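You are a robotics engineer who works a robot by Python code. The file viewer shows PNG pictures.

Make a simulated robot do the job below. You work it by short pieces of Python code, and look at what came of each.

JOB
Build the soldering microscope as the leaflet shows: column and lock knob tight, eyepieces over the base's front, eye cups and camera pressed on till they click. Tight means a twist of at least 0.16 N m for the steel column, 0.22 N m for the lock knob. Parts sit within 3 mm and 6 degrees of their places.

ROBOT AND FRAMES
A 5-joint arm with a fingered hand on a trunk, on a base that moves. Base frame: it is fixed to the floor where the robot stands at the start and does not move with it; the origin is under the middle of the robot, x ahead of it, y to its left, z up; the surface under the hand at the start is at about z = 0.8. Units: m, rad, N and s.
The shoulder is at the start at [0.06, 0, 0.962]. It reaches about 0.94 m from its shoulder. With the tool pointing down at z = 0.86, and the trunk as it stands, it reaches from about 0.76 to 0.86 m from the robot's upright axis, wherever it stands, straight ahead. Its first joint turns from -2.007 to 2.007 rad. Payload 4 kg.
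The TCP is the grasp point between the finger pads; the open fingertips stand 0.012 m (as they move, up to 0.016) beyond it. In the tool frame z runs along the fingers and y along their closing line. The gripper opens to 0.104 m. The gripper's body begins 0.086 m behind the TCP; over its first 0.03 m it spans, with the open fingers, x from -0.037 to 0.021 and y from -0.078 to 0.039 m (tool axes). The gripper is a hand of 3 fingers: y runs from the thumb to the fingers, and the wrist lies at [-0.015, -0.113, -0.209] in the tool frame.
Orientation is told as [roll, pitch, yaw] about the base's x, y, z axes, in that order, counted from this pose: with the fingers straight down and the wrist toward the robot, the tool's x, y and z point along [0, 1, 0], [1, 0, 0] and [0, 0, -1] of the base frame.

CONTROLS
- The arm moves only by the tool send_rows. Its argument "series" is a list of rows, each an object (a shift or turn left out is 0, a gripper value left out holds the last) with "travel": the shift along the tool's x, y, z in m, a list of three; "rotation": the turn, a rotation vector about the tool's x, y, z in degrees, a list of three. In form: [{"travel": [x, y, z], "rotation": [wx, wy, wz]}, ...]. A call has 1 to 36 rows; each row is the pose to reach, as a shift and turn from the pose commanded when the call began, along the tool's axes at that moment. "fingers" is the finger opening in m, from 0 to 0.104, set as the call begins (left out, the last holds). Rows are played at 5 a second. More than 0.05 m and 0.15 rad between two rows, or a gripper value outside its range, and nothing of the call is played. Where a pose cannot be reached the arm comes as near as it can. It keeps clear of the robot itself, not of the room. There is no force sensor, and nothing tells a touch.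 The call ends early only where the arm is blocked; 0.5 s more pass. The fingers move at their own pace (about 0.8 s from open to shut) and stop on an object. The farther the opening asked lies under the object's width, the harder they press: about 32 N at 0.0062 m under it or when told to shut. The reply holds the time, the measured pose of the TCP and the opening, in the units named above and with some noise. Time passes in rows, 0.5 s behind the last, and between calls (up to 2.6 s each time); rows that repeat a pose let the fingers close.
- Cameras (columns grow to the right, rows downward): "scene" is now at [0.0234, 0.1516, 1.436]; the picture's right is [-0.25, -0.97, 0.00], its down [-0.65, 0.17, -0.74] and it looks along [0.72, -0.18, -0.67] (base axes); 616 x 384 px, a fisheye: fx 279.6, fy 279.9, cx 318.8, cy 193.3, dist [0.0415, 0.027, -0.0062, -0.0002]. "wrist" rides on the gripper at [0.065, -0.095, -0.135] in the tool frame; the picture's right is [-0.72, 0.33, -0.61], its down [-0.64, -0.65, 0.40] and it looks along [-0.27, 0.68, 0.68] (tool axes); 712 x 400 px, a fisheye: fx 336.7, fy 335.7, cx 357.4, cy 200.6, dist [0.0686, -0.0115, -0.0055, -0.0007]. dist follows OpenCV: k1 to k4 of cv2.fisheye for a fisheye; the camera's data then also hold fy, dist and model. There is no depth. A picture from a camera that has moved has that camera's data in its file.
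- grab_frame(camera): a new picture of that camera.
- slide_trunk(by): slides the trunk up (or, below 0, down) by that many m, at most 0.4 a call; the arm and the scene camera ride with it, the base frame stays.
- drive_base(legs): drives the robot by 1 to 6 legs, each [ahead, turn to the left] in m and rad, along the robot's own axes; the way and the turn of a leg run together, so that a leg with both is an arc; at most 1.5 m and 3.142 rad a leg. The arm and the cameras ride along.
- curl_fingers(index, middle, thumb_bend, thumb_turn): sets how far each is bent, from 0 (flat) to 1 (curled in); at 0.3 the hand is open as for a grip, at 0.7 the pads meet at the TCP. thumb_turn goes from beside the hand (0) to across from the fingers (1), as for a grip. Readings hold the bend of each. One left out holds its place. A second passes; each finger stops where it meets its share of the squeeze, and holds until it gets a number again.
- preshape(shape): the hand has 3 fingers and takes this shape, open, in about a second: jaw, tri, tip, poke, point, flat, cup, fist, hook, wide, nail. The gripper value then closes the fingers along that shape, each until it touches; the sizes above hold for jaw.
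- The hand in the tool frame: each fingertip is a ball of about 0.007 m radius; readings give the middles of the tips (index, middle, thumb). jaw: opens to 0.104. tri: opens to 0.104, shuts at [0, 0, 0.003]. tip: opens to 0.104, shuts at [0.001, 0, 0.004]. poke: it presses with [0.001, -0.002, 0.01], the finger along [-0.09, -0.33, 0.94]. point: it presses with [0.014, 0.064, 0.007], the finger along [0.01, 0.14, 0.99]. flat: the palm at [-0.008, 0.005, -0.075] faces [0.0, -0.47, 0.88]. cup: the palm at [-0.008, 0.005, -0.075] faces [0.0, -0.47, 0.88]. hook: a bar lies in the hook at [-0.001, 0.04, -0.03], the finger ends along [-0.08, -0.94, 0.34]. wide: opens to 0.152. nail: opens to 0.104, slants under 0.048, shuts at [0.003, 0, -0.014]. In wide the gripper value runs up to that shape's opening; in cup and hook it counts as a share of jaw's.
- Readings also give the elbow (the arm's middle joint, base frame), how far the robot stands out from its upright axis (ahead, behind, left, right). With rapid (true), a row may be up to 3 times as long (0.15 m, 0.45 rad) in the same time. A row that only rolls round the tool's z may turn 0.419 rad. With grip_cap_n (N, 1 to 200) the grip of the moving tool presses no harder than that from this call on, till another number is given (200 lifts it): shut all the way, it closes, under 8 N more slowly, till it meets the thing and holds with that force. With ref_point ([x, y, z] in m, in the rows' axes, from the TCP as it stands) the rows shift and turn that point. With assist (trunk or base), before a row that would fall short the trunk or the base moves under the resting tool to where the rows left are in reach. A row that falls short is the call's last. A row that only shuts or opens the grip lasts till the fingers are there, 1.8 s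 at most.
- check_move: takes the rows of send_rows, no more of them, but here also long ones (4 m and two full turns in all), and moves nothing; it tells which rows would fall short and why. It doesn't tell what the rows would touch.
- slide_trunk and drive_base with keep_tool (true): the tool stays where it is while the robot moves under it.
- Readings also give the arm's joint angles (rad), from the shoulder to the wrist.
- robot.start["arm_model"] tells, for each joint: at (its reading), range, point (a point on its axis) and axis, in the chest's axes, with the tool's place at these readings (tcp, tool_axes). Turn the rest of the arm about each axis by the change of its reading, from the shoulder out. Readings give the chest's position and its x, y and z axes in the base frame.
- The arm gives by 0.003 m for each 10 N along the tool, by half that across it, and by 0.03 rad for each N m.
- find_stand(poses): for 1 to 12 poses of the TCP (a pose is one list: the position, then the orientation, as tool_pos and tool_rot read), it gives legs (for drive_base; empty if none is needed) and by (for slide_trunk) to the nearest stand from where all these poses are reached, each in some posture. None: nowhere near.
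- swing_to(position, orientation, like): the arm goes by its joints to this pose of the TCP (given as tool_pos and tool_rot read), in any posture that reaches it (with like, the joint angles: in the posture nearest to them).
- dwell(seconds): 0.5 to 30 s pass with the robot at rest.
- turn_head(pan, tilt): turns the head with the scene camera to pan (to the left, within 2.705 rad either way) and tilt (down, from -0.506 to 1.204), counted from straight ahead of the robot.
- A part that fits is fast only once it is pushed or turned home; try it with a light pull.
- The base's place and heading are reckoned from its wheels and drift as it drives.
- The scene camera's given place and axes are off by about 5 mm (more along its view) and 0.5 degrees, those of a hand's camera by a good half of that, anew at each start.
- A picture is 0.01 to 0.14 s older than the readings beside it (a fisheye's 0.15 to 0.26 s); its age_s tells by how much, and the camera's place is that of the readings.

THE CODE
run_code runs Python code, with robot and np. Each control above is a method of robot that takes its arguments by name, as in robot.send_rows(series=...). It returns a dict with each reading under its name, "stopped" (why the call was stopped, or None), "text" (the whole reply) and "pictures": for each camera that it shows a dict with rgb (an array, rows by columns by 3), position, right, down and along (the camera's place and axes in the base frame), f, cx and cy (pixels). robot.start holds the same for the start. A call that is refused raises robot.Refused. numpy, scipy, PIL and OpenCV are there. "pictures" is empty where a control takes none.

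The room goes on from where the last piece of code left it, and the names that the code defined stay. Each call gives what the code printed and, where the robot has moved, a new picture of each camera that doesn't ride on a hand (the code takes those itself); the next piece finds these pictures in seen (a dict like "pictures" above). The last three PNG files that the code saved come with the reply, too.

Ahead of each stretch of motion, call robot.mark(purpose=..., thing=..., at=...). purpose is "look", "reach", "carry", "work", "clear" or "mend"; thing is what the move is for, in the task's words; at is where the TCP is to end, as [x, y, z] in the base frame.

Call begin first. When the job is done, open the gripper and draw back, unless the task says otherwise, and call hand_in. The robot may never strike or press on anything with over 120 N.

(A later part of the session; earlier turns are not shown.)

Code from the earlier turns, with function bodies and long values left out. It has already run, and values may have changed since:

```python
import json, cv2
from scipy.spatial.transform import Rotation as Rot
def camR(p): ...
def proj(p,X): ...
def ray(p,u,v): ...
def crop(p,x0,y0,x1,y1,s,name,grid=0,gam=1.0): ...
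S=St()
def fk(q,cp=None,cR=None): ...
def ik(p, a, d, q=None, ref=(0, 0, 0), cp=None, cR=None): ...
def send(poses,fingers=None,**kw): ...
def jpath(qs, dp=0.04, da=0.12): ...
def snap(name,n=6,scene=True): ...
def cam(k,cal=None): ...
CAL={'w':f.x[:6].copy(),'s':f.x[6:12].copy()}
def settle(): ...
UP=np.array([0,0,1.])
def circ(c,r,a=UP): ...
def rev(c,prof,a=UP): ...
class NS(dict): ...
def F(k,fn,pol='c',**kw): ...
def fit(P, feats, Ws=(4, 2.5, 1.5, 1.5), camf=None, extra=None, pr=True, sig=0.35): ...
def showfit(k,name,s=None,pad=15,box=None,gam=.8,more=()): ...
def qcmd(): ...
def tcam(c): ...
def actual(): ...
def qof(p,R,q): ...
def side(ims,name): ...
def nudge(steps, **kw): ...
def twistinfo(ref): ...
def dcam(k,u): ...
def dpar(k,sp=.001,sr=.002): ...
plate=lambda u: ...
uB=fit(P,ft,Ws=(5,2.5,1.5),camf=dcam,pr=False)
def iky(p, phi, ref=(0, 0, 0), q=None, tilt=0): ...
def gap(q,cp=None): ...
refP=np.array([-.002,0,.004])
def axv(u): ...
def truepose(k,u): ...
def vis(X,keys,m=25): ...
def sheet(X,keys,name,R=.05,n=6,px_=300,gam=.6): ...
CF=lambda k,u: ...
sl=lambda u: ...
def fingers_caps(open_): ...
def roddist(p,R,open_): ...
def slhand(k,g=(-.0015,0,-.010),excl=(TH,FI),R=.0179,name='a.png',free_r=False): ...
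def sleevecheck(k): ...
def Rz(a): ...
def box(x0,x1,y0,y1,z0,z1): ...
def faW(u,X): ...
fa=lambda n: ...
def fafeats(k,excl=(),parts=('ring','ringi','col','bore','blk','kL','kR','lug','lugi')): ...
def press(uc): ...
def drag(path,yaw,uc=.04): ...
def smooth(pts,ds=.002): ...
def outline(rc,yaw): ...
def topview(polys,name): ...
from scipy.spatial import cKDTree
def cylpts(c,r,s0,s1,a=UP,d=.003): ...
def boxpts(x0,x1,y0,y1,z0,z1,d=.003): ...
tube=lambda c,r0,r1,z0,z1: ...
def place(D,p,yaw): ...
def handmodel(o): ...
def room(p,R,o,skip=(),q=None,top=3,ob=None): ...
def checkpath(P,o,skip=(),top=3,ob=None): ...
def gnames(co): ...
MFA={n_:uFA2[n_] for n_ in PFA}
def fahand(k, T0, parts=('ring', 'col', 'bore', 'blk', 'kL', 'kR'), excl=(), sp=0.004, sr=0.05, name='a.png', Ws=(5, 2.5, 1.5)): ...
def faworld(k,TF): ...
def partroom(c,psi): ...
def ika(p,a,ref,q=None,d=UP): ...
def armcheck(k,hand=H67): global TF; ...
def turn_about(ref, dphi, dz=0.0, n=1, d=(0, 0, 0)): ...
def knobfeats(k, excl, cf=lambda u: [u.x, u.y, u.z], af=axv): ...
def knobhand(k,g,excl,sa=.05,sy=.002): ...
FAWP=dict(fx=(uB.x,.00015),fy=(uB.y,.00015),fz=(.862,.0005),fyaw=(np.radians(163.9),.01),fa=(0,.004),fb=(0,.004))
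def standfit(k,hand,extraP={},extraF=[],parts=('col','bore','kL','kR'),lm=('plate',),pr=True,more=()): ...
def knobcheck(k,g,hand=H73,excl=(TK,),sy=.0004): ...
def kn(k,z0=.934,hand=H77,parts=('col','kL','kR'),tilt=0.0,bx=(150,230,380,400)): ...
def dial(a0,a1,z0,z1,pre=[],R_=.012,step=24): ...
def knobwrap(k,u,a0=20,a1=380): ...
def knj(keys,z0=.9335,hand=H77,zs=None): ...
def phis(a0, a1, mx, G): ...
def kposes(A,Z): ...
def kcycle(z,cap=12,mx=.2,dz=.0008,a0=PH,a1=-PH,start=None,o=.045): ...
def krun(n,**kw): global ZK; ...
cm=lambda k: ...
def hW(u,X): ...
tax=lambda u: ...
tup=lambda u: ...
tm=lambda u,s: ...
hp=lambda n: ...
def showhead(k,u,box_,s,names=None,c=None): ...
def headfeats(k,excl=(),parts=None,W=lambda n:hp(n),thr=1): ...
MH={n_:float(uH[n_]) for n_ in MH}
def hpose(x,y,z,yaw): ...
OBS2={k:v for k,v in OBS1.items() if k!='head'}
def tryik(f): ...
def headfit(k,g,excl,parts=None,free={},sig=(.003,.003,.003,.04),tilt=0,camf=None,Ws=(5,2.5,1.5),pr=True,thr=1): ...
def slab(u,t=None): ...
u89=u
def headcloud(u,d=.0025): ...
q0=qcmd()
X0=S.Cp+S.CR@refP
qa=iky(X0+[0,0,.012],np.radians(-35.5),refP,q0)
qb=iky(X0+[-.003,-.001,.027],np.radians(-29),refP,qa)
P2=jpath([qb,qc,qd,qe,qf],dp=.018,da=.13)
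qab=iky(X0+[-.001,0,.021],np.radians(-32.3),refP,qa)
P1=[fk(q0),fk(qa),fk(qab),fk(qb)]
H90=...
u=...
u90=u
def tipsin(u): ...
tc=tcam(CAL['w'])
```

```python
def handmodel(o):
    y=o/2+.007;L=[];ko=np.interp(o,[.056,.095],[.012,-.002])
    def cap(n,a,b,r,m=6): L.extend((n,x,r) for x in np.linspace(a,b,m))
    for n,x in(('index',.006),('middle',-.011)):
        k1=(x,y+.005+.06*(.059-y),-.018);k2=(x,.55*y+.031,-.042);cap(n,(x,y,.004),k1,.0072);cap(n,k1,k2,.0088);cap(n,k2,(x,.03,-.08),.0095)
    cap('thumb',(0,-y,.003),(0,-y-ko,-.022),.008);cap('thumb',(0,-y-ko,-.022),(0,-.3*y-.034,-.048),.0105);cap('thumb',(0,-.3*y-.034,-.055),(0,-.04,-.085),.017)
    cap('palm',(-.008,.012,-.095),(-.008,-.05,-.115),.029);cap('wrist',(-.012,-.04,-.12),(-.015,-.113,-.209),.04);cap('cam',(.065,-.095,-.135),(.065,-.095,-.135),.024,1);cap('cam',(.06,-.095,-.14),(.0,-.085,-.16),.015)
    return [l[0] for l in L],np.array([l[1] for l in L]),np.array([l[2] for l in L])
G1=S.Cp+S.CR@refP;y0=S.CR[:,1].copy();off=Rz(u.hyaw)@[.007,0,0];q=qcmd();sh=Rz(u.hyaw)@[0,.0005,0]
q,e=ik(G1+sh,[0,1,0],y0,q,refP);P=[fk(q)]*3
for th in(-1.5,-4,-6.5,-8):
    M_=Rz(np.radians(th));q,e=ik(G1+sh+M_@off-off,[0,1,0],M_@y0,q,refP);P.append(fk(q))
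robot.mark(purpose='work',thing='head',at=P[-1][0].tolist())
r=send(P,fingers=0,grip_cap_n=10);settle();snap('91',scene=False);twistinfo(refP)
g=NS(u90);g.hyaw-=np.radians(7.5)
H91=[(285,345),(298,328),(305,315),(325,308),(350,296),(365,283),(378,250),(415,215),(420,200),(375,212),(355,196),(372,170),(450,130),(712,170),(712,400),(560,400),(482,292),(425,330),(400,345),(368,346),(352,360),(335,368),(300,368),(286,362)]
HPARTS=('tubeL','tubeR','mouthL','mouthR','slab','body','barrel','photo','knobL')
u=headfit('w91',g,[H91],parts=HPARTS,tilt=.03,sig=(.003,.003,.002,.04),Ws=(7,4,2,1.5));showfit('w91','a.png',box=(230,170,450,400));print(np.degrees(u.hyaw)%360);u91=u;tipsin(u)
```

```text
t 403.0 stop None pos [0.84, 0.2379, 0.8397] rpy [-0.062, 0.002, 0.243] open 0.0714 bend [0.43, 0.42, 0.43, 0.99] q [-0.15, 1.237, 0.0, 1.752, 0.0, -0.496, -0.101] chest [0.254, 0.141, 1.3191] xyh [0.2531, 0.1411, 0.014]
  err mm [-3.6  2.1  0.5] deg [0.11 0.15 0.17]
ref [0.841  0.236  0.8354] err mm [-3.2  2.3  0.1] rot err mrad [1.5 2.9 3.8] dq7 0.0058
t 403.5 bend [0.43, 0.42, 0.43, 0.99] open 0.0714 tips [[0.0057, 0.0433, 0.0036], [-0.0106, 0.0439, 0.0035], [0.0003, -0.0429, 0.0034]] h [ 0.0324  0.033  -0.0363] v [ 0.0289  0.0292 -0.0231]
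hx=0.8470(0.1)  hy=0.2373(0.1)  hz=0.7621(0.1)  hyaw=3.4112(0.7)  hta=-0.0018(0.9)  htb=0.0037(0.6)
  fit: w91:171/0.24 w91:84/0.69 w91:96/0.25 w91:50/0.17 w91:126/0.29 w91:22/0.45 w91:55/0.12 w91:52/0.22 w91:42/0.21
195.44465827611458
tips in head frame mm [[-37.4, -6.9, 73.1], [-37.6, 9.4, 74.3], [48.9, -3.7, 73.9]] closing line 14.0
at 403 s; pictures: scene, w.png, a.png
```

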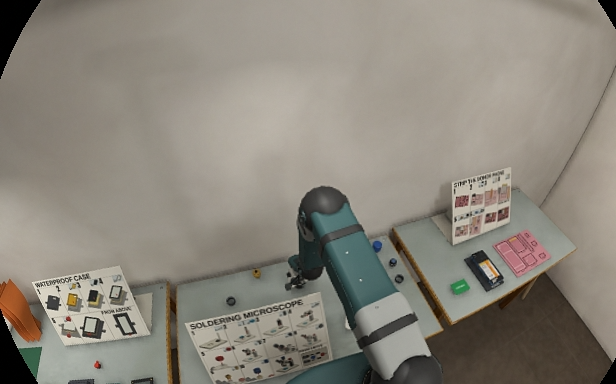

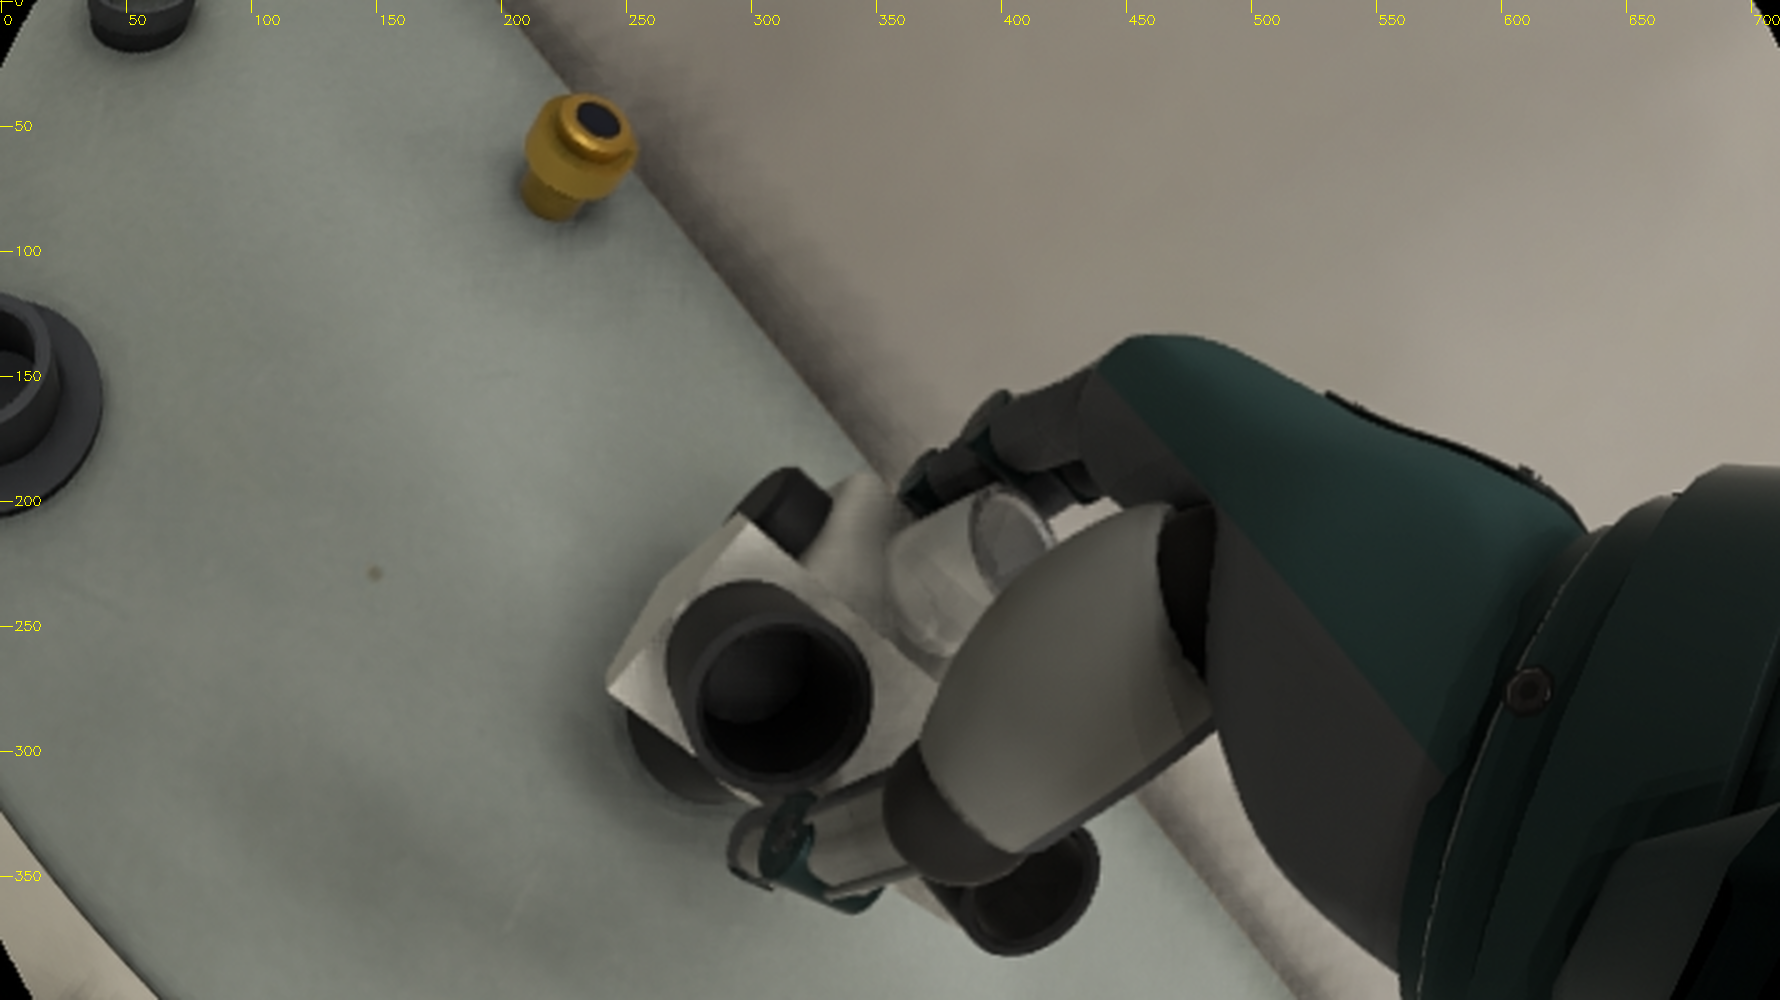

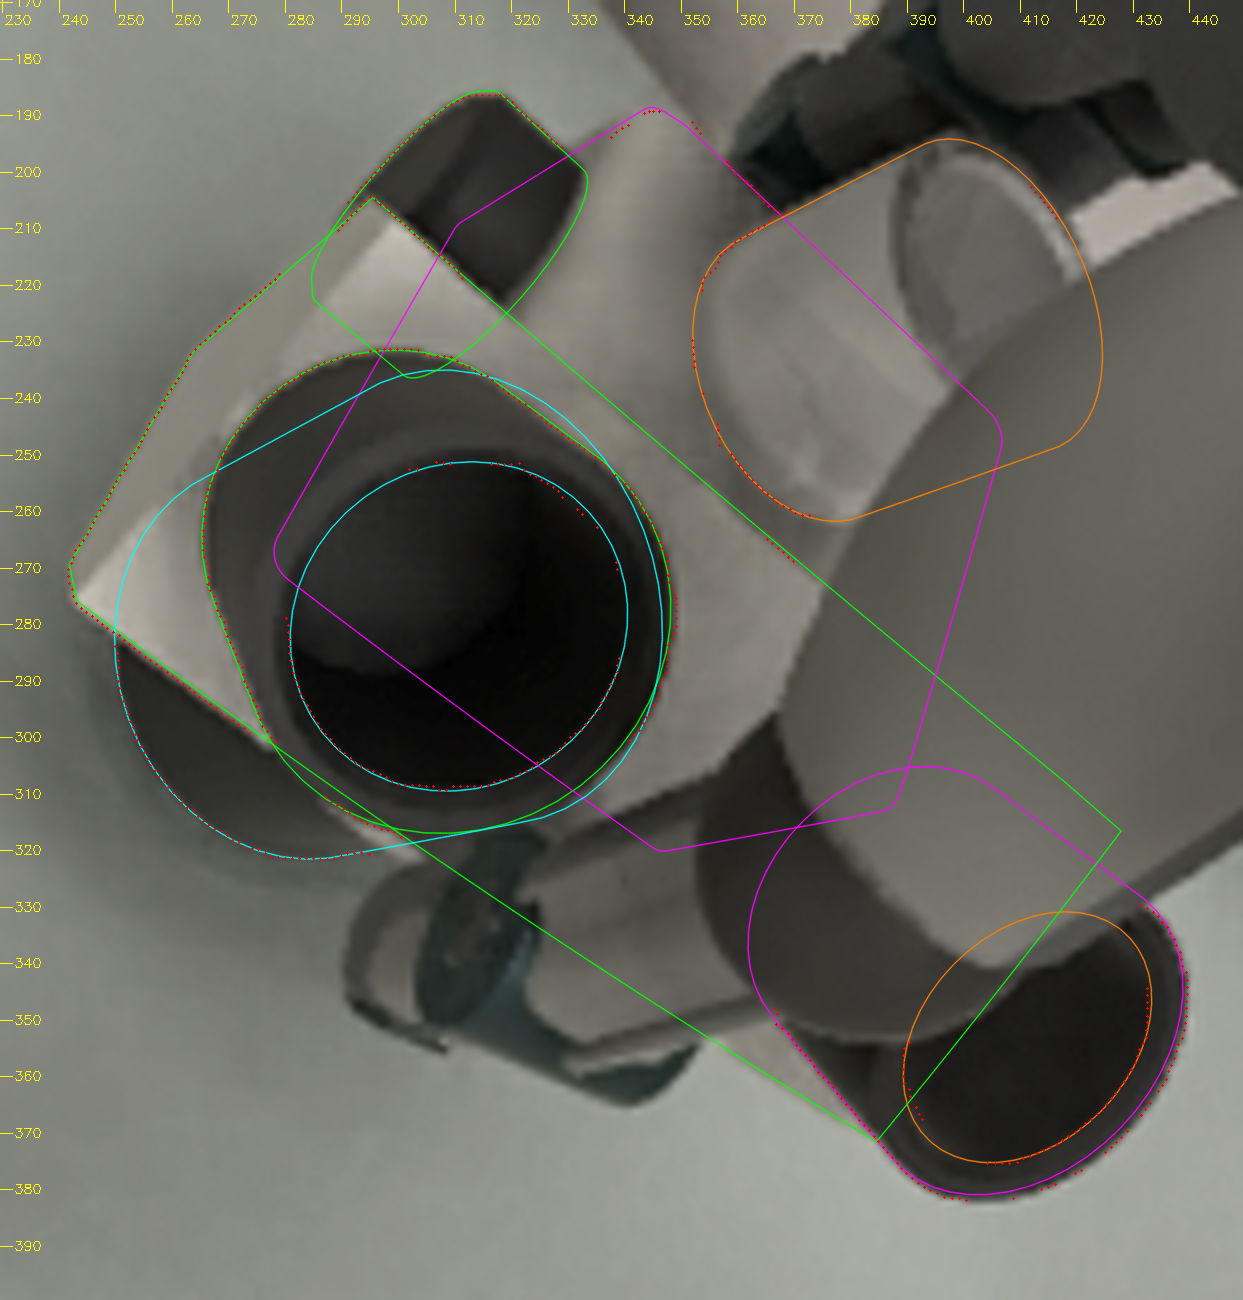

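```python
def inhandH(k,u,c=None):
    # head pose in the tool frame (origin, axes), from a fit made with camera c
    c=c or cam(k);t=tcam(CAL['w']);R=camR(c)@camR(t).T;p=c['position']-R@t['position']
    M=Rot.from_rotvec([u.get('hta',0),u.get('htb',0),0]).as_matrix()@Rz(u.hyaw);return (np.array([u.hx,u.hy,u.hz])-p)@R,R.T@M
def worldH(o,M,p,R):
    W_=R@M;z=W_[:,2];rv=np.cross(UP,z);Y=Rot.from_rotvec(rv).as_matrix().T@W_;g=hpose(*(p+R@o),np.arctan2(Y[1,0],Y[0,0])%(2*np.pi));g.update(hta=rv[0],htb=rv[1]);return g
def campose(c): t=tcam(CAL['w']);R=camR(c)@camR(t).T;return c['position']-R@t['position'],R
oH,MHh=inhandH('w91',u91);print(oH,MHh.round(3))
robot.mark(purpose='carry',thing='head',at=[.658,.0115,.92])
r=nudge([[0,0,0],[0,0,0],[0,0,.004],[0,0,.012],[0,0,.025]],fingers=0,grip_cap_n=200);settle();snap('92',scene=False);twistinfo(refP)
u=headfit('w92',worldH(oH,MHh,*campose(cam('w92'))),[H91],parts=HPARTS,tilt=.05,sig=(.003,.003,.003,.04),Ws=(7,4,2,1.5));showfit('w92','a.png',box=(230,170,450,400));print(np.degrees(u.hyaw)%360);u92=u;tipsin(u)
oH,MHh=inhandH('w92',u);print(oH,MHh.round(3))
```

```text
[0.0024 0.0063 0.0772] [[-0.026 -0.998 -0.061]
 [-1.     0.026  0.001]
 [-0.     0.061 -0.998]]
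t 405.0 stop None pos [0.8421, 0.2382, 0.8646] rpy [-0.062, 0.004, 0.241] open 0.0645 bend [0.43, 0.42, 0.48, 0.99] q [-0.148, 1.164, 0.0, 1.803, 0.0, -0.471, -0.101] chest [0.2552, 0.1417, 1.3188] xyh [0.2531, 0.1411, 0.014]
  err mm [-1.5  2.4  0.4] deg [0.08 0.26 0.06]
ref [0.842  0.2352 0.8625] err mm [-2.2  1.6  2.2] rot err mrad [1.  5.5 2.2] dq7 0.0064
t 405.5 bend [0.43, 0.42, 0.48, 0.99] open 0.0645 tips [[0.0053, 0.0415, 0.004], [-0.0112, 0.0431, 0.0046], [0.0012, -0.0403, 0.0028]] h [ 0.0307  0.0317 -0.0339] v [ 0.0282  0.0296 -0.022 ]
hx=0.8469(0.1)  hy=0.2382(0.1)  hz=0.7890(0.1)  hyaw=3.4046(0.7)  hta=0.0211(0.9)  htb=0.0261(0.7)
  fit: w92:177/0.24 w92:65/0.20 w92:80/0.22 w92:58/0.13 w92:124/0.20 w92:10/0.48 w92:60/0.17 w92:55/0.20 w92:45/0.15
195.06912037720926
tips in head frame mm [[-36.1, -4.9, 72.8], [-37.4, 11.7, 73.2], [45.8, -2.5, 74.7]] closing line 13.9
[0.0042 0.0059 0.0772] [[-0.022 -0.996 -0.089]
 [-1.     0.021  0.015]
 [-0.013  0.089 -0.996]]
at 406 s; pictures: scene, w.png, a.png
```

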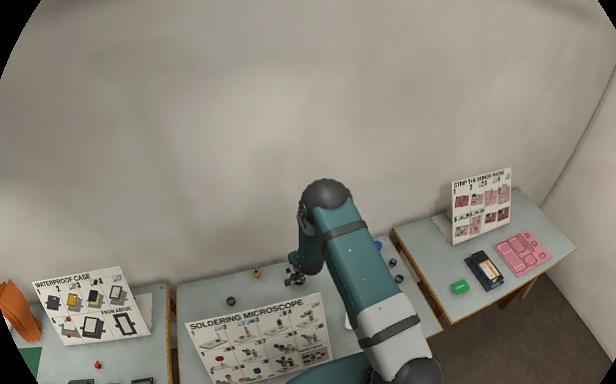

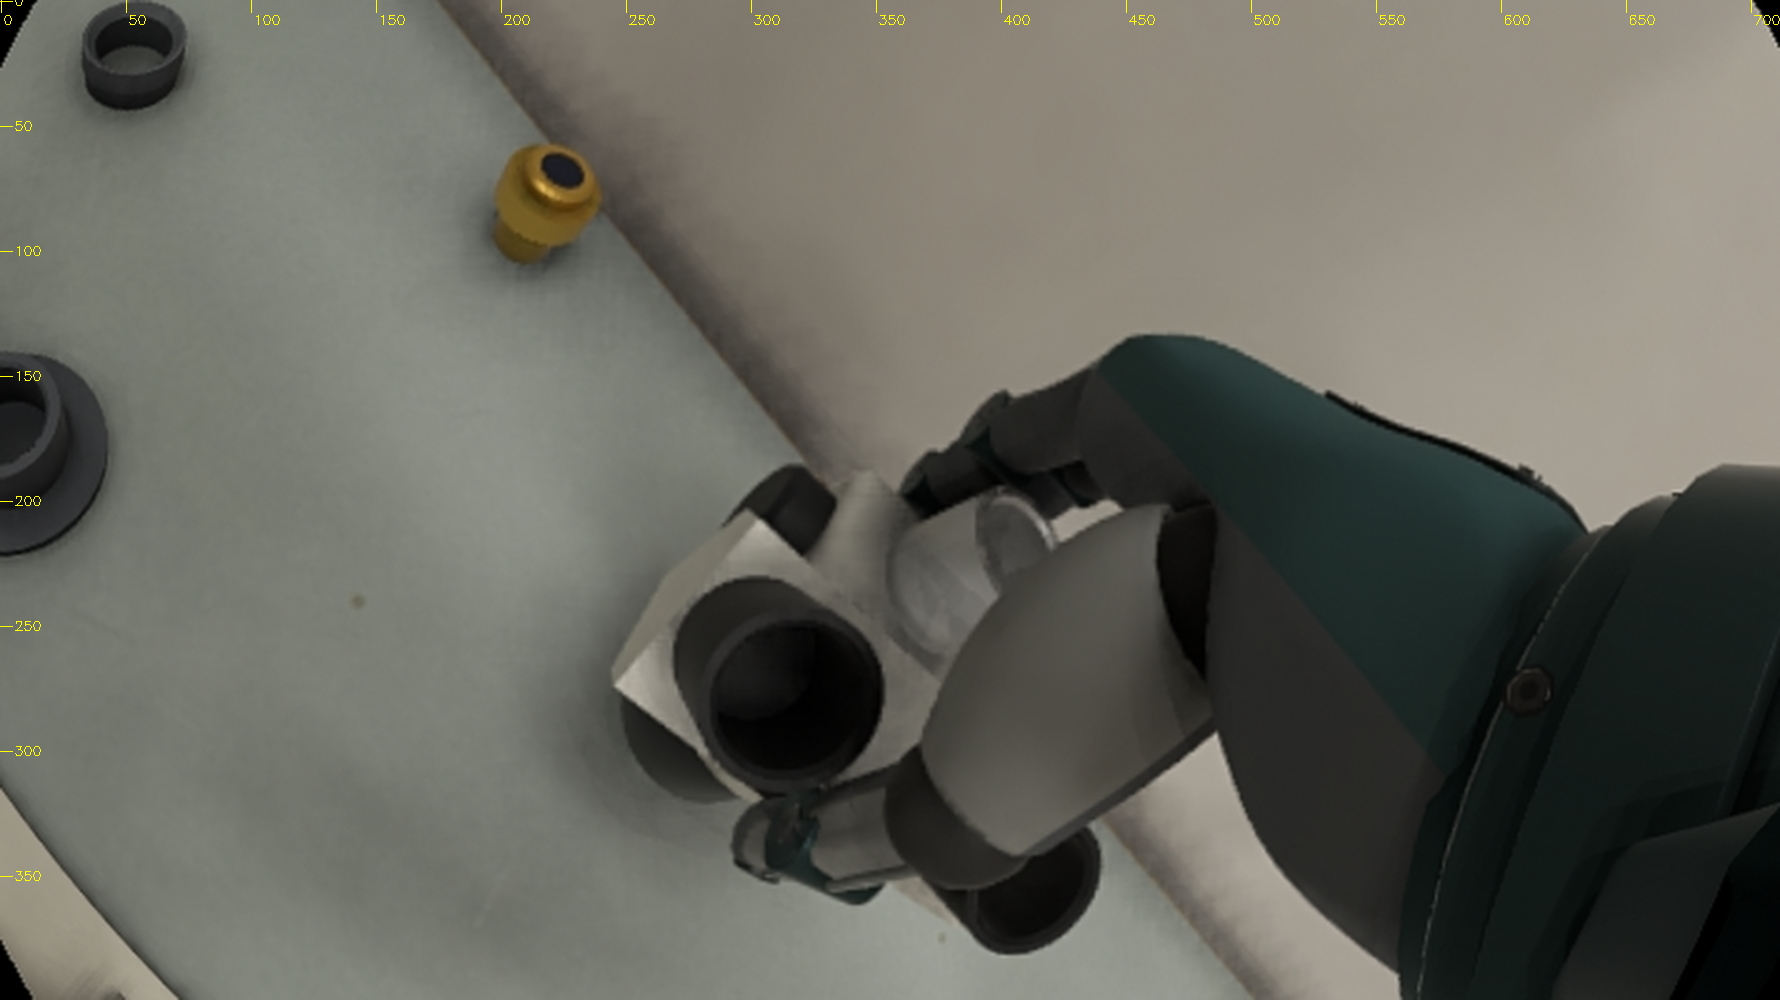

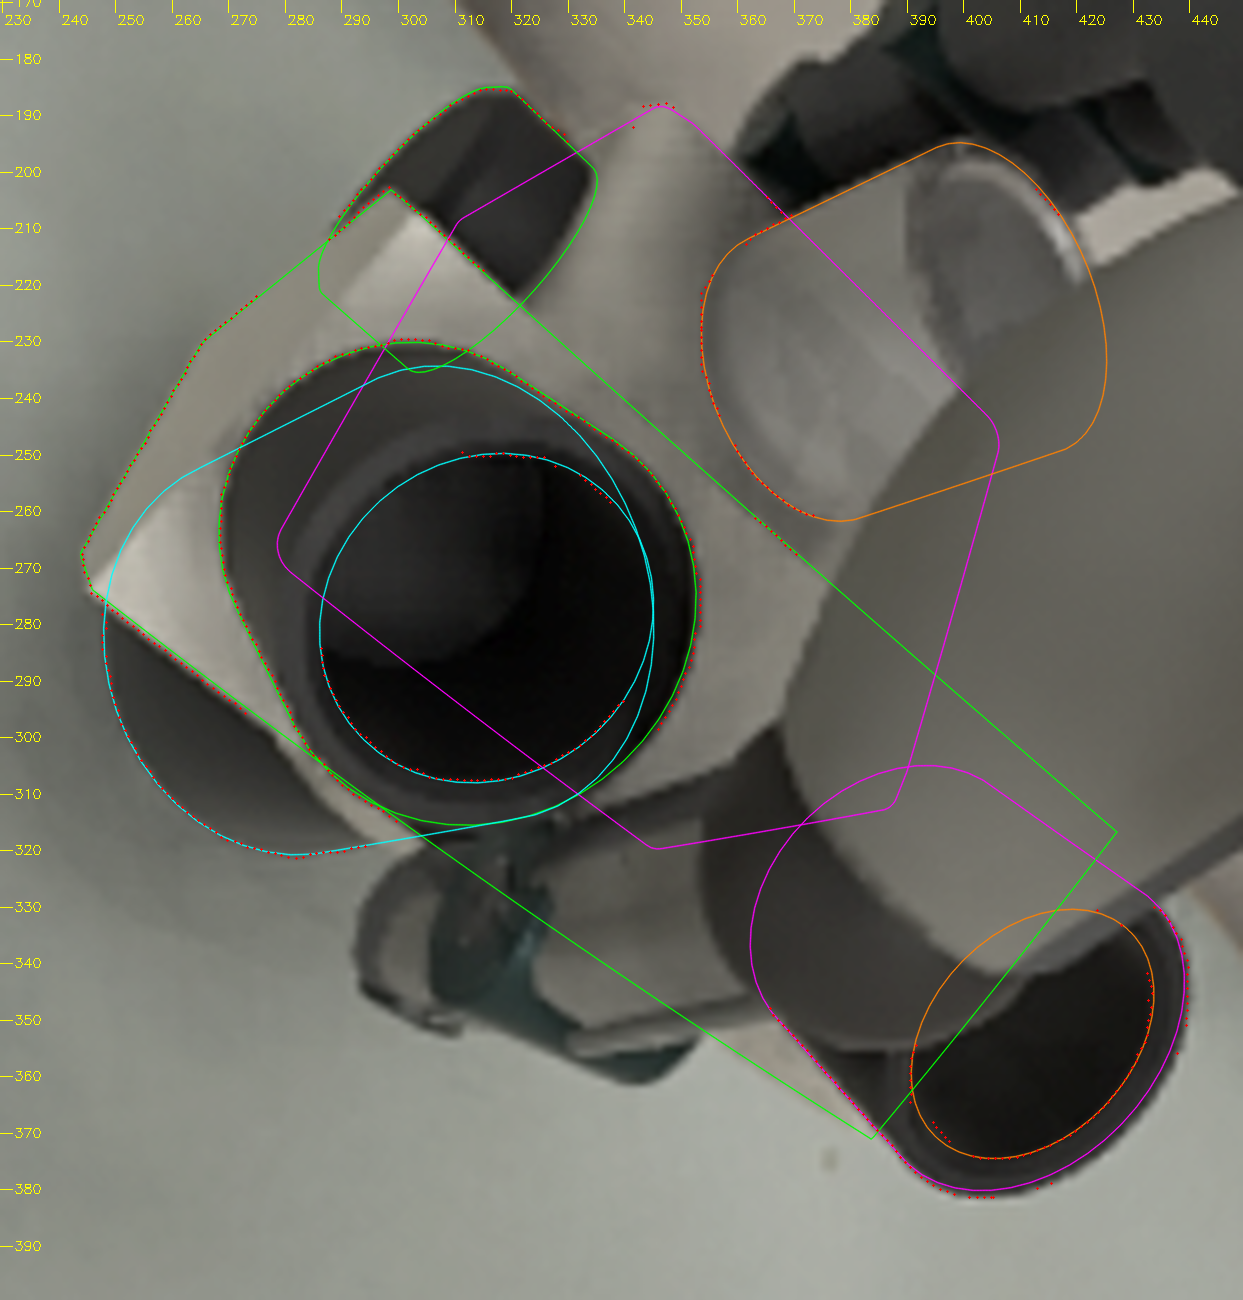

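```python
RG=np.array([.7650,-.0215,0])+.1046*np.array([np.cos(2.831),np.sin(2.831),0]);print(RG)
aH=-MHh[:,2];DN=-UP
def partcheck(P,cloud,o,ob,top=2):
    q=qcmd();TT_={k:cKDTree(v) for k,v in ob.items()}
    for p,R in P:
        q=qof(p,R,q);X=p+cloud@R.T;d=sorted((t.query(X)[0].min(),k) for k,t in TT_.items())[:top]
        print(p.round(3),'part:',' '.join('%s %.1f'%(k,1e3*v) for v,k in d),'low %.3f'%X[:,2].min(),'| hand:',room(p,R,o,(),q,top,ob))
cloudH=np.vstack(list(headcloud(hpose(0,0,0,0),.005).values()))@MHh.T+oH
q0=qcmd();B0=S.Cp+S.CR@oH;qs=[q0]
for X in([.838,.222,.84],[.785,.145,.895],[.70,.058,.915],RG+[.0025,.002,.905],RG+[.0025,.001,.897]): qs.append(ika(X,aH,oH,qs[-1],DN))
P=jpath(qs,dp=.03,da=.1);partcheck(P,cloudH,.068,OBS2);print(qs[-1].round(2),np.degrees(worldH(oH,MHh,*P[-1]).hyaw))
```

```text
[0.6654 0.0105 0.    ]
[0.842 0.234 0.879] part: base 152.1 knobs 163.9 low 0.798 | hand: leaflet-cam 53.1 | wall-middle 64.7
[0.835 0.227 0.906] part: leaflet 151.7 knobs 155.5 low 0.826 | hand: leaflet-cam 45.0 | wall-middle 72.1
[0.823 0.215 0.93 ] part: leaflet 129.3 knobs 142.3 low 0.850 | hand: leaflet-cam 41.5 | wall-middle 85.3
[0.811 0.195 0.948] part: leaflet 109.7 knobs 125.2 low 0.868 | hand: leaflet-cam 43.7 | wall-middle 98.8
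[0.798 0.173 0.962] part: leaflet 91.7 knobs 106.5 low 0.881 | hand: leaflet-cam 48.0 | wall-middle 113.8
[0.781 0.15  0.971] part: leaflet 76.2 knobs 89.9 low 0.891 | hand: leaflet-cam 52.1 | knobs-thumb 123.9
[0.761 0.13  0.977] part: leaflet 64.1 knobs 76.4 low 0.897 | hand: leaflet-cam 56.7 | knobs-thumb 112.5
[0.739 0.111 0.983] part: knobs 51.8 leaflet 59.3 low 0.903 | hand: leaflet-cam 65.0 | knobs-middle 104.0
[0.718 0.091 0.988] part: knobs 31.3 ring 47.7 low 0.908 | hand: leaflet-cam 77.0 | knobs-middle 89.5
[0.698 0.069 0.992] part: knobs 19.5 block 29.1 low 0.912 | hand: knob-middle 79.0 | knobs-middle 81.3
[0.683 0.044 0.991] part: block 14.4 knobs 18.2 low 0.911 | hand: knob-middle 68.4 | block-middle 74.7
[0.665 0.021 0.985] part: block 19.5 ring 22.1 low 0.905 | hand: knob-middle 64.8 | block-index 67.2
[0.662 0.016 0.974] part: ring 11.0 block 21.5 low 0.894 | hand: block-index 56.6 | knob-middle 58.5
[ 0.39  0.76  0.    2.51  0.   -0.79 -0.14] 166.20703420825595
at 406 s; pictures: none, as the robot has not moved
```

```python
robot.mark(purpose='carry',thing='head',at=P[-1][0].tolist())
r=send(P);settle();snap('93');twistinfo(oH)
```

```text
t 408.6 stop None pos [0.6585, 0.0201, 0.9772] rpy [-0.083, -0.015, -0.262] open 0.0643 bend [0.43, 0.42, 0.48, 0.99] q [0.38, 0.752, 0.0, 2.522, 0.0, -0.798, -0.134] chest [0.2548, 0.1412, 1.3188] xyh [0.2531, 0.1411, 0.014]
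  err mm [-3.3  4.3  3. ] deg [ 0.33 -0.08 -0.03]
ref [0.6656 0.0124 0.901 ] err mm [-2.3  0.9  4. ] rot err mrad [2.9 0.2 1.3] dq7 0.0073
t 409.1 bend [0.43, 0.42, 0.48, 0.99] open 0.0643 tips [[0.0053, 0.0415, 0.004], [-0.0112, 0.0431, 0.0046], [0.0012, -0.0403, 0.0028]] h [ 0.0307  0.0317 -0.0339] v [ 0.0282  0.0296 -0.022 ]
at 409 s; pictures: scene, w.png
```

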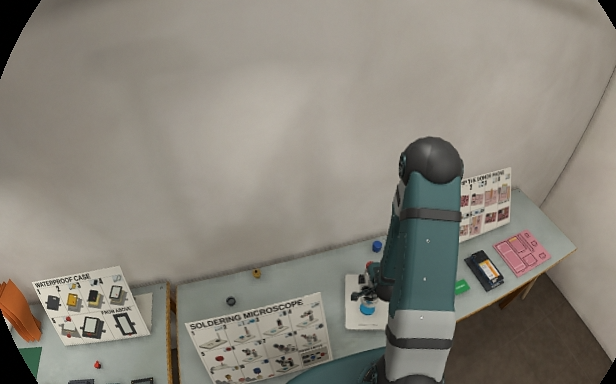

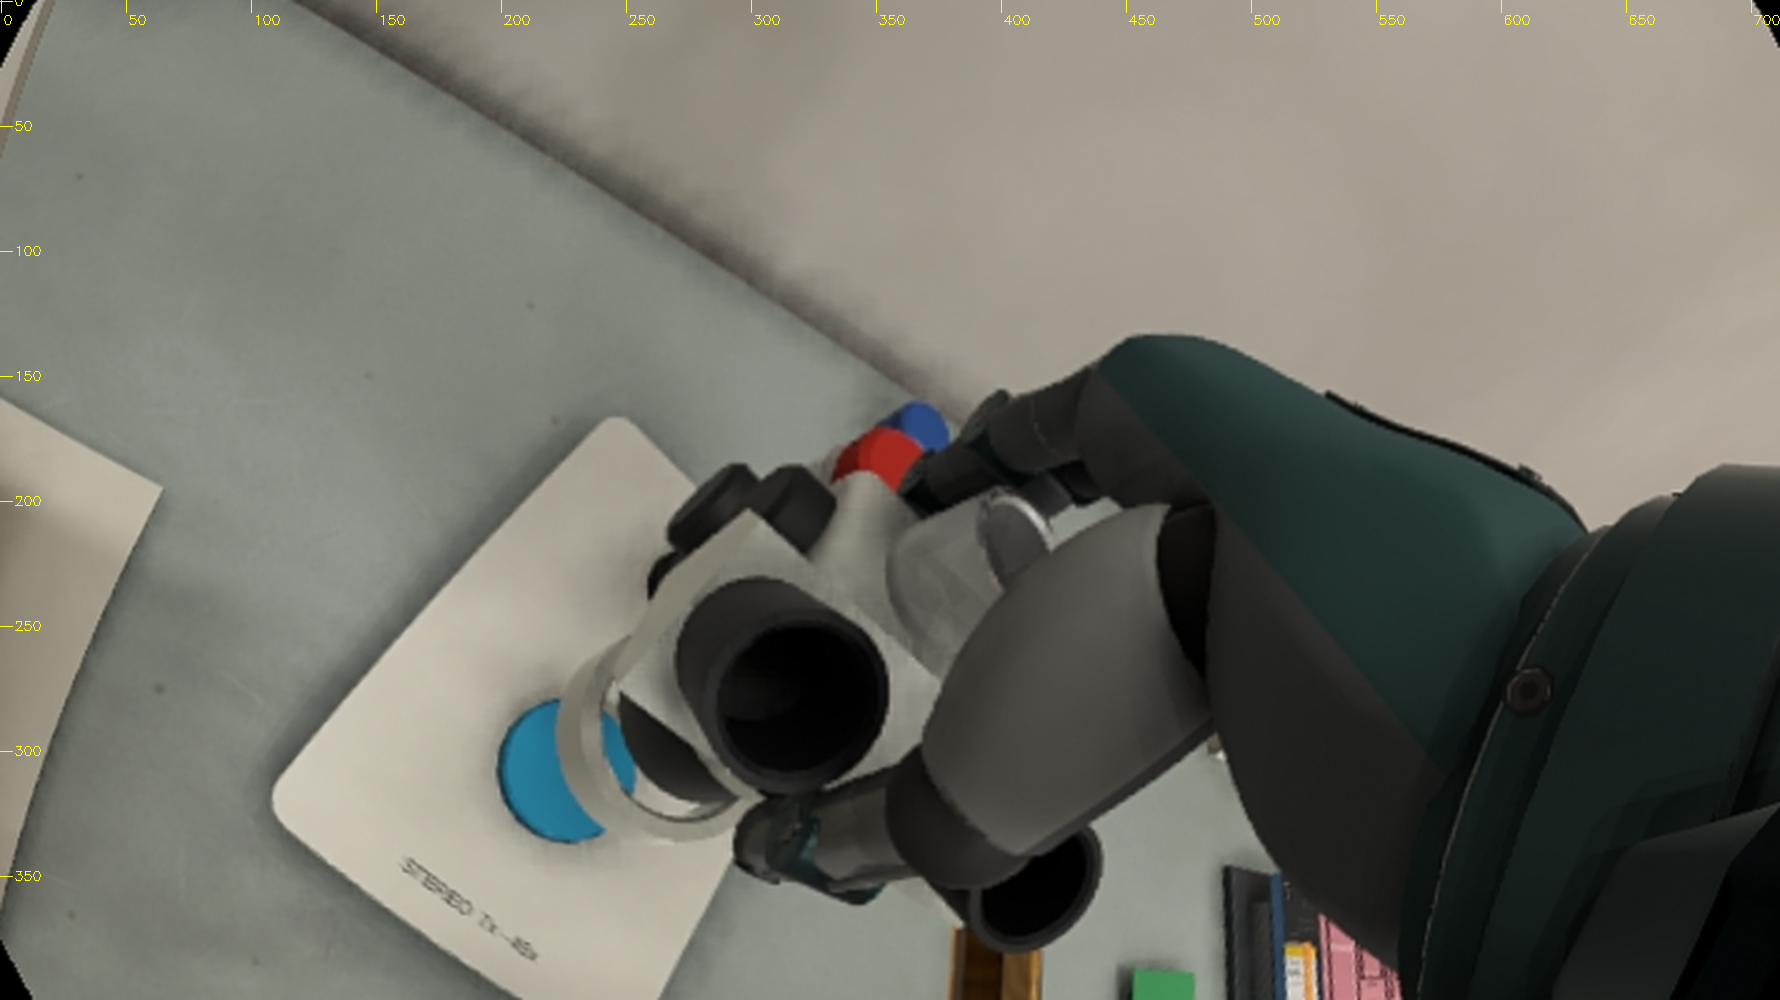

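```python
def hull(c,X,pad=1.5):
    uv=proj(c,X);h=cv2.convexHull(uv.astype(np.float32))[:,0];m=h.mean(0);return m+(h-m)*(1+pad/np.linalg.norm(h-m,axis=1))[:,None]
FAWP['fyaw']=(2.831,.006)
def ringfit(k,hand,uh,pr=True):
    c=cam(k);occ=[hull(c,hp(n)(uh)) for n in('slab','body','barrel','flange','tubeL','tubeR','knobL','photo')]
    P={n_:(v_,0) for n_,v_ in uB.items() if n_[0]!='w' and not n_.startswith('top')};P.update({n_:(v_,0) for n_,v_ in MFA.items()});P.update(FAWP);P.update(dpar(k,.002,.004));P.update(kr=(.0192,0),Ri=(MFA['Ri'],.0003))
    rb=lambda u:faW(u,rev([u.Lr,0,0],[(0,u.Ro),(u.hr,u.Ro)]));ri=lambda u:faW(u,circ([u.Lr,0,u.hr-.002],u.Ri))
    ex=[hand]+occ;ft=[F(k,plate,'b',excl=ex,thr=6,occ=[fa('colB'),fa('blkB'),fa('kL'),fa('kR'),rb]),F(k,rb,'c',thr=4,excl=ex),F(k,ri,'c',thr=8,excl=ex,ang=(140,215)),F(k,fa('kL'),'d',thr=10,excl=ex,occ=[fa('blkB'),fa('colB')])]
    return fit(P,ft,Ws=(4,2,1.5),camf=dcam,pr=pr)
def headcheck(k,hand=H91,parts=('tubeL','tubeR','mouthL','mouthR','slab','barrel','photo')):
    global oH,MHh
    uh=headfit(k,worldH(oH,MHh,*campose(cam(k))),[hand],parts=parts,tilt=.05,sig=(.003,.003,.003,.04));showfit(k,'a.png',box=(215,170,450,400));oH,MHh=inhandH(k,uh);print('in hand',oH.round(4),MHh[:,2].round(3))
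    ur=ringfit(k,hand,uh);showfit(k,'b.png',box=(100,160,330,400));p,R=truepose(k,ur);g=worldH(oH,MHh,p,R);rc=faW(ur,[ur.Lr,0,ur.hr]);ax_=R@MHh[:,2]
    on=np.array([g.hx,g.hy,g.hz]);print('ring',rc.round(4),'barrel end - ring top mm',((on-.003*ax_-rc)*1e3).round(1),'axis',ax_.round(3),'yaw %.1f'%np.degrees(g.hyaw),'seat gap mm %.1f'%(1e3*(g.hz+MH['hF0']-rc[2])),'true-cmd',((p+R@oH-S.Cp-S.CR@oH)*1e3).round(1));return g,rc
g,rc=headcheck('w93')
```

```text
hx=0.6652(0.1)  hy=0.0135(0.1)  hz=0.9009(0.1)  hyaw=2.9089(0.8)  hta=0.0167(0.9)  htb=0.0061(0.7)
  fit: w93:176/0.24 w93:48/0.34 w93:91/0.18 w93:71/0.13 w93:126/0.49 w93:59/0.14 w93:53/0.19
in hand [0.0052 0.0052 0.0772] [-0.101  0.024 -0.995]
fx=0.7650(0.1)  fy=-0.0216(0.1)  fz=0.8616(0.4)  fyaw=2.8348(2.5)  Ri=0.0266(0.1)  fa=-0.0023(3.8)  fb=-0.0021(3.4)  w93x=-0.0000(0.4)  w93y=0.0007(0.8)  w93z=-0.0004(0.5)  w93a=0.0021(2.5)  w93b=0.0010(1.2)  w93c=0.0087(0.7)
  fit: w93:346/0.07 w93:110/0.14 w93:35/0.14 w93:0/0.00
ring [0.6652 0.0101 0.8824] barrel end - ring top mm [ 0.6  5.4 14.8] axis [ 0.007 -0.019  1.   ] yaw 167.2 seat gap mm 59.2 true-cmd [-1.7  2.8  3.3]
at 409 s; pictures: a.png, b.png
```

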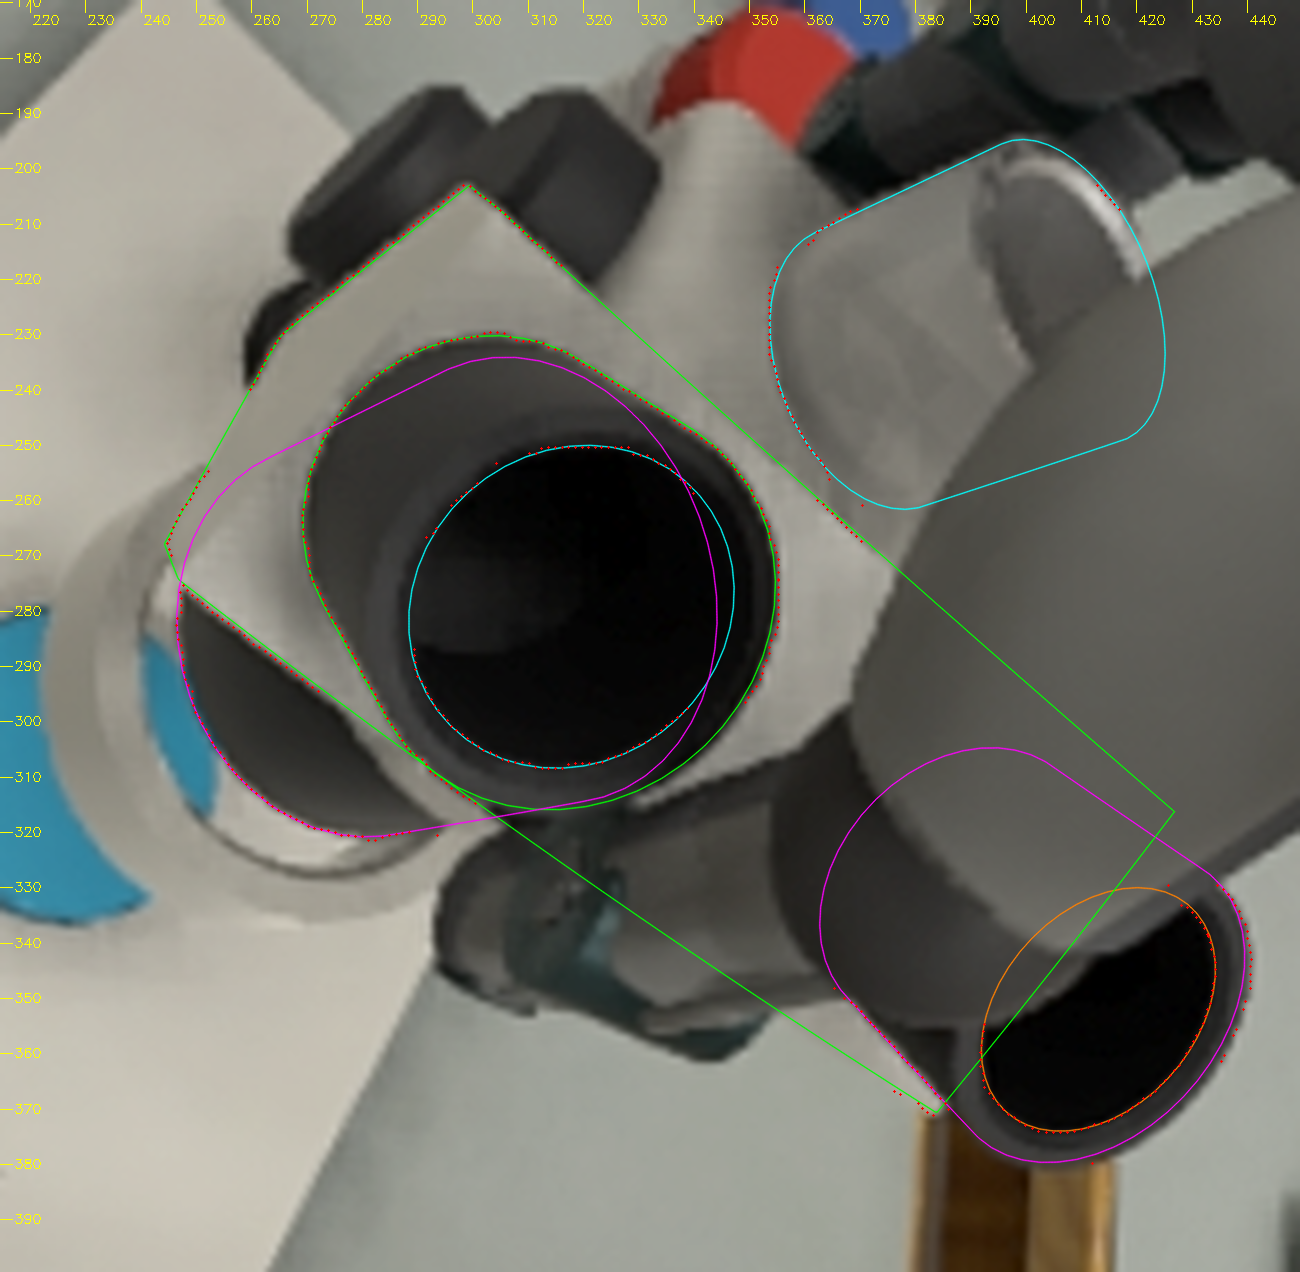

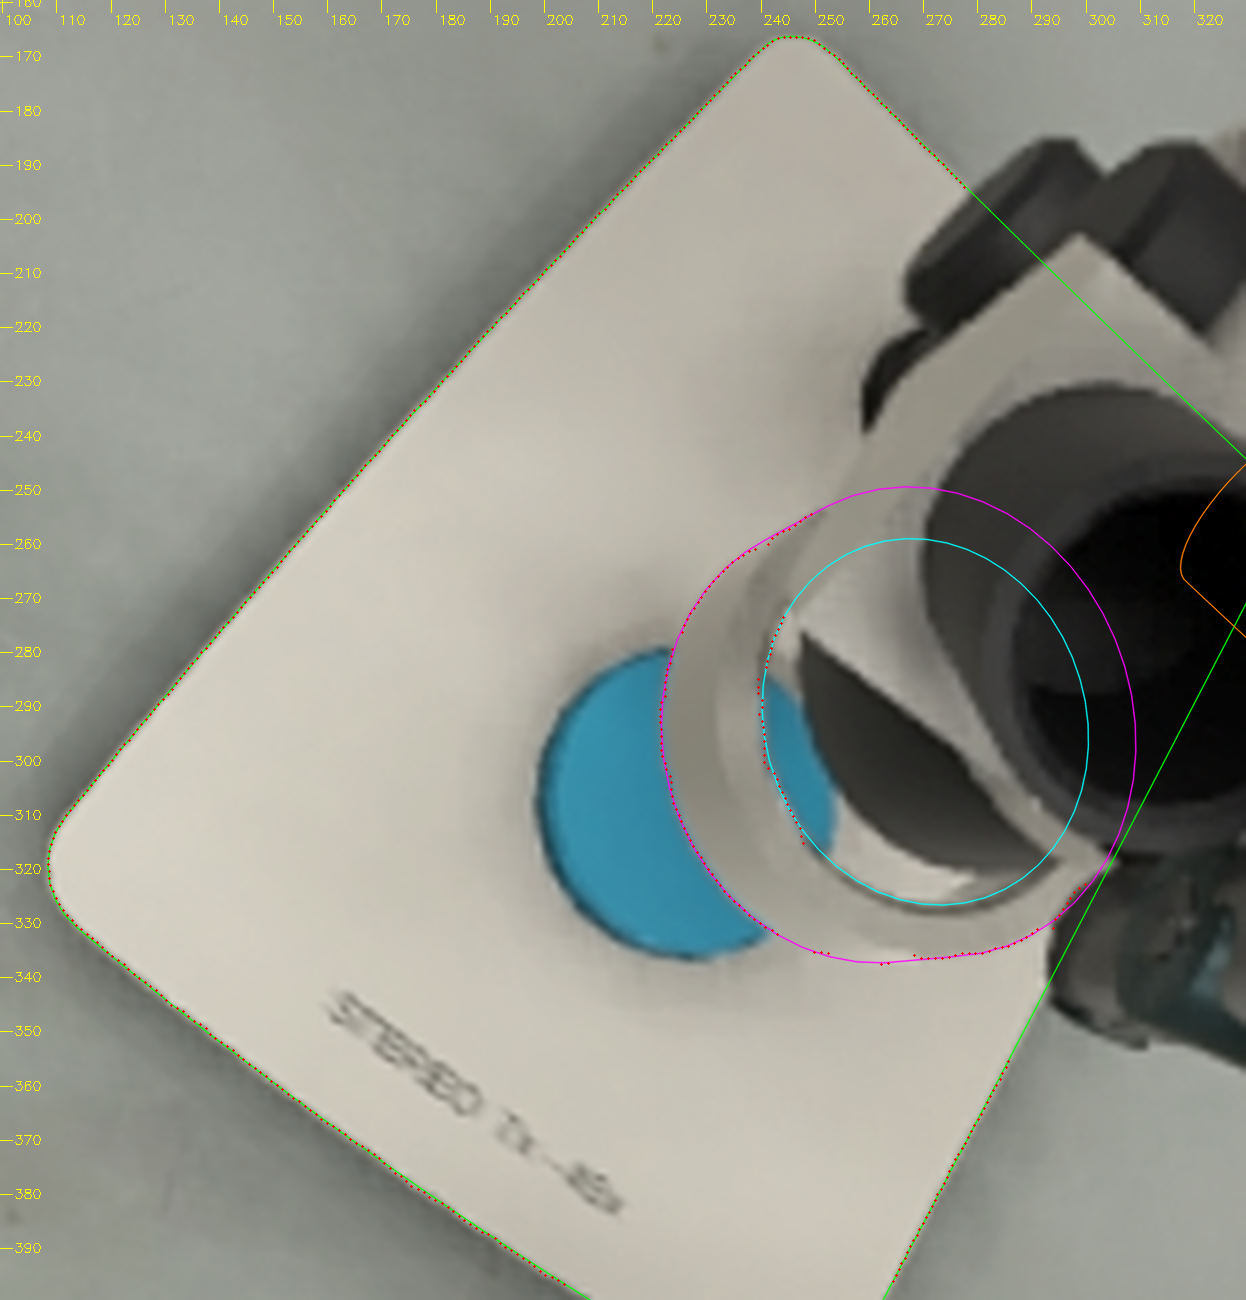

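```python
def servo(pT,RT,ref,a,targets,d,gain=1.,**kw):
    # pT,RT: the tool's true pose now; brings ref to each target with the part's axis a along d
    e=pT+RT@ref-(S.Cp+S.CR@ref);E=RT@S.CR.T;q=qcmd();P=[];a0=S.CR@a;d1=E.T@d;n=len(targets)
    for i,X in enumerate(targets):
        s=min(1,(i+1)/min(n,2));dd=a0+(d1-a0)*s;q=ika(np.array(X)-e,a,ref,q,dd/np.linalg.norm(dd));P.append(fk(q))
    return send(P,**kw)
pT,RT=truepose('w93',fit.last[3]);aH=-MHh[:,2]
robot.mark(purpose='carry',thing='head',at=[.658,.0125,.92])
r=servo(pT,RT,oH,aH,[rc+[0,.0015,.0145],rc+[0,0,.010],rc+[0,0,.007]],DN);settle();snap('94',scene=False);g,rc=headcheck('w94')
```

```text
t 410.0 stop None pos [0.6575, 0.0148, 0.9647] rpy [-0.098, -0.028, -0.255] open 0.0643 bend [0.43, 0.42, 0.48, 0.99] q [0.389, 0.806, 0.0, 2.505, 0.0, -0.85, -0.155] chest [0.2541, 0.1414, 1.3187] xyh [0.2531, 0.1411, 0.014]
  err mm [-3.1  2.9  1.4] deg [ 0.39 -0.17 -0.28]
hx=0.6642(0.1)  hy=0.0109(0.1)  hz=0.8884(0.1)  hyaw=2.9145(0.8)  hta=0.0031(0.8)  htb=-0.0044(0.7)
  fit: w94:176/0.25 w94:47/0.21 w94:90/0.20 w94:71/0.16 w94:141/0.51 w94:61/0.11 w94:55/0.21
in hand [0.0054 0.0051 0.0772] [-0.102  0.025 -0.994]
fx=0.7649(0.1)  fy=-0.0216(0.1)  fz=0.8615(0.4)  fyaw=2.8357(2.5)  Ri=0.0267(0.1)  fa=-0.0029(3.7)  fb=-0.0034(3.4)  w94x=0.0000(0.4)  w94y=-0.0010(0.8)  w94z=-0.0003(0.5)  w94a=-0.0005(2.5)  w94b=0.0013(1.2)  w94c=0.0098(0.7)
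  fit: w94:358/0.08 w94:118/0.16 w94:32/0.24 w94:0/0.00
ring [0.6651 0.01   0.8821] barrel end - ring top mm [-0.1  0.6  2.9] axis [-0.003 -0.003  1.   ] yaw 167.6 seat gap mm 47.3 true-cmd [-1.9  3.2  1.8]
at 411 s; pictures: scene, w.png, a.png, b.png
```

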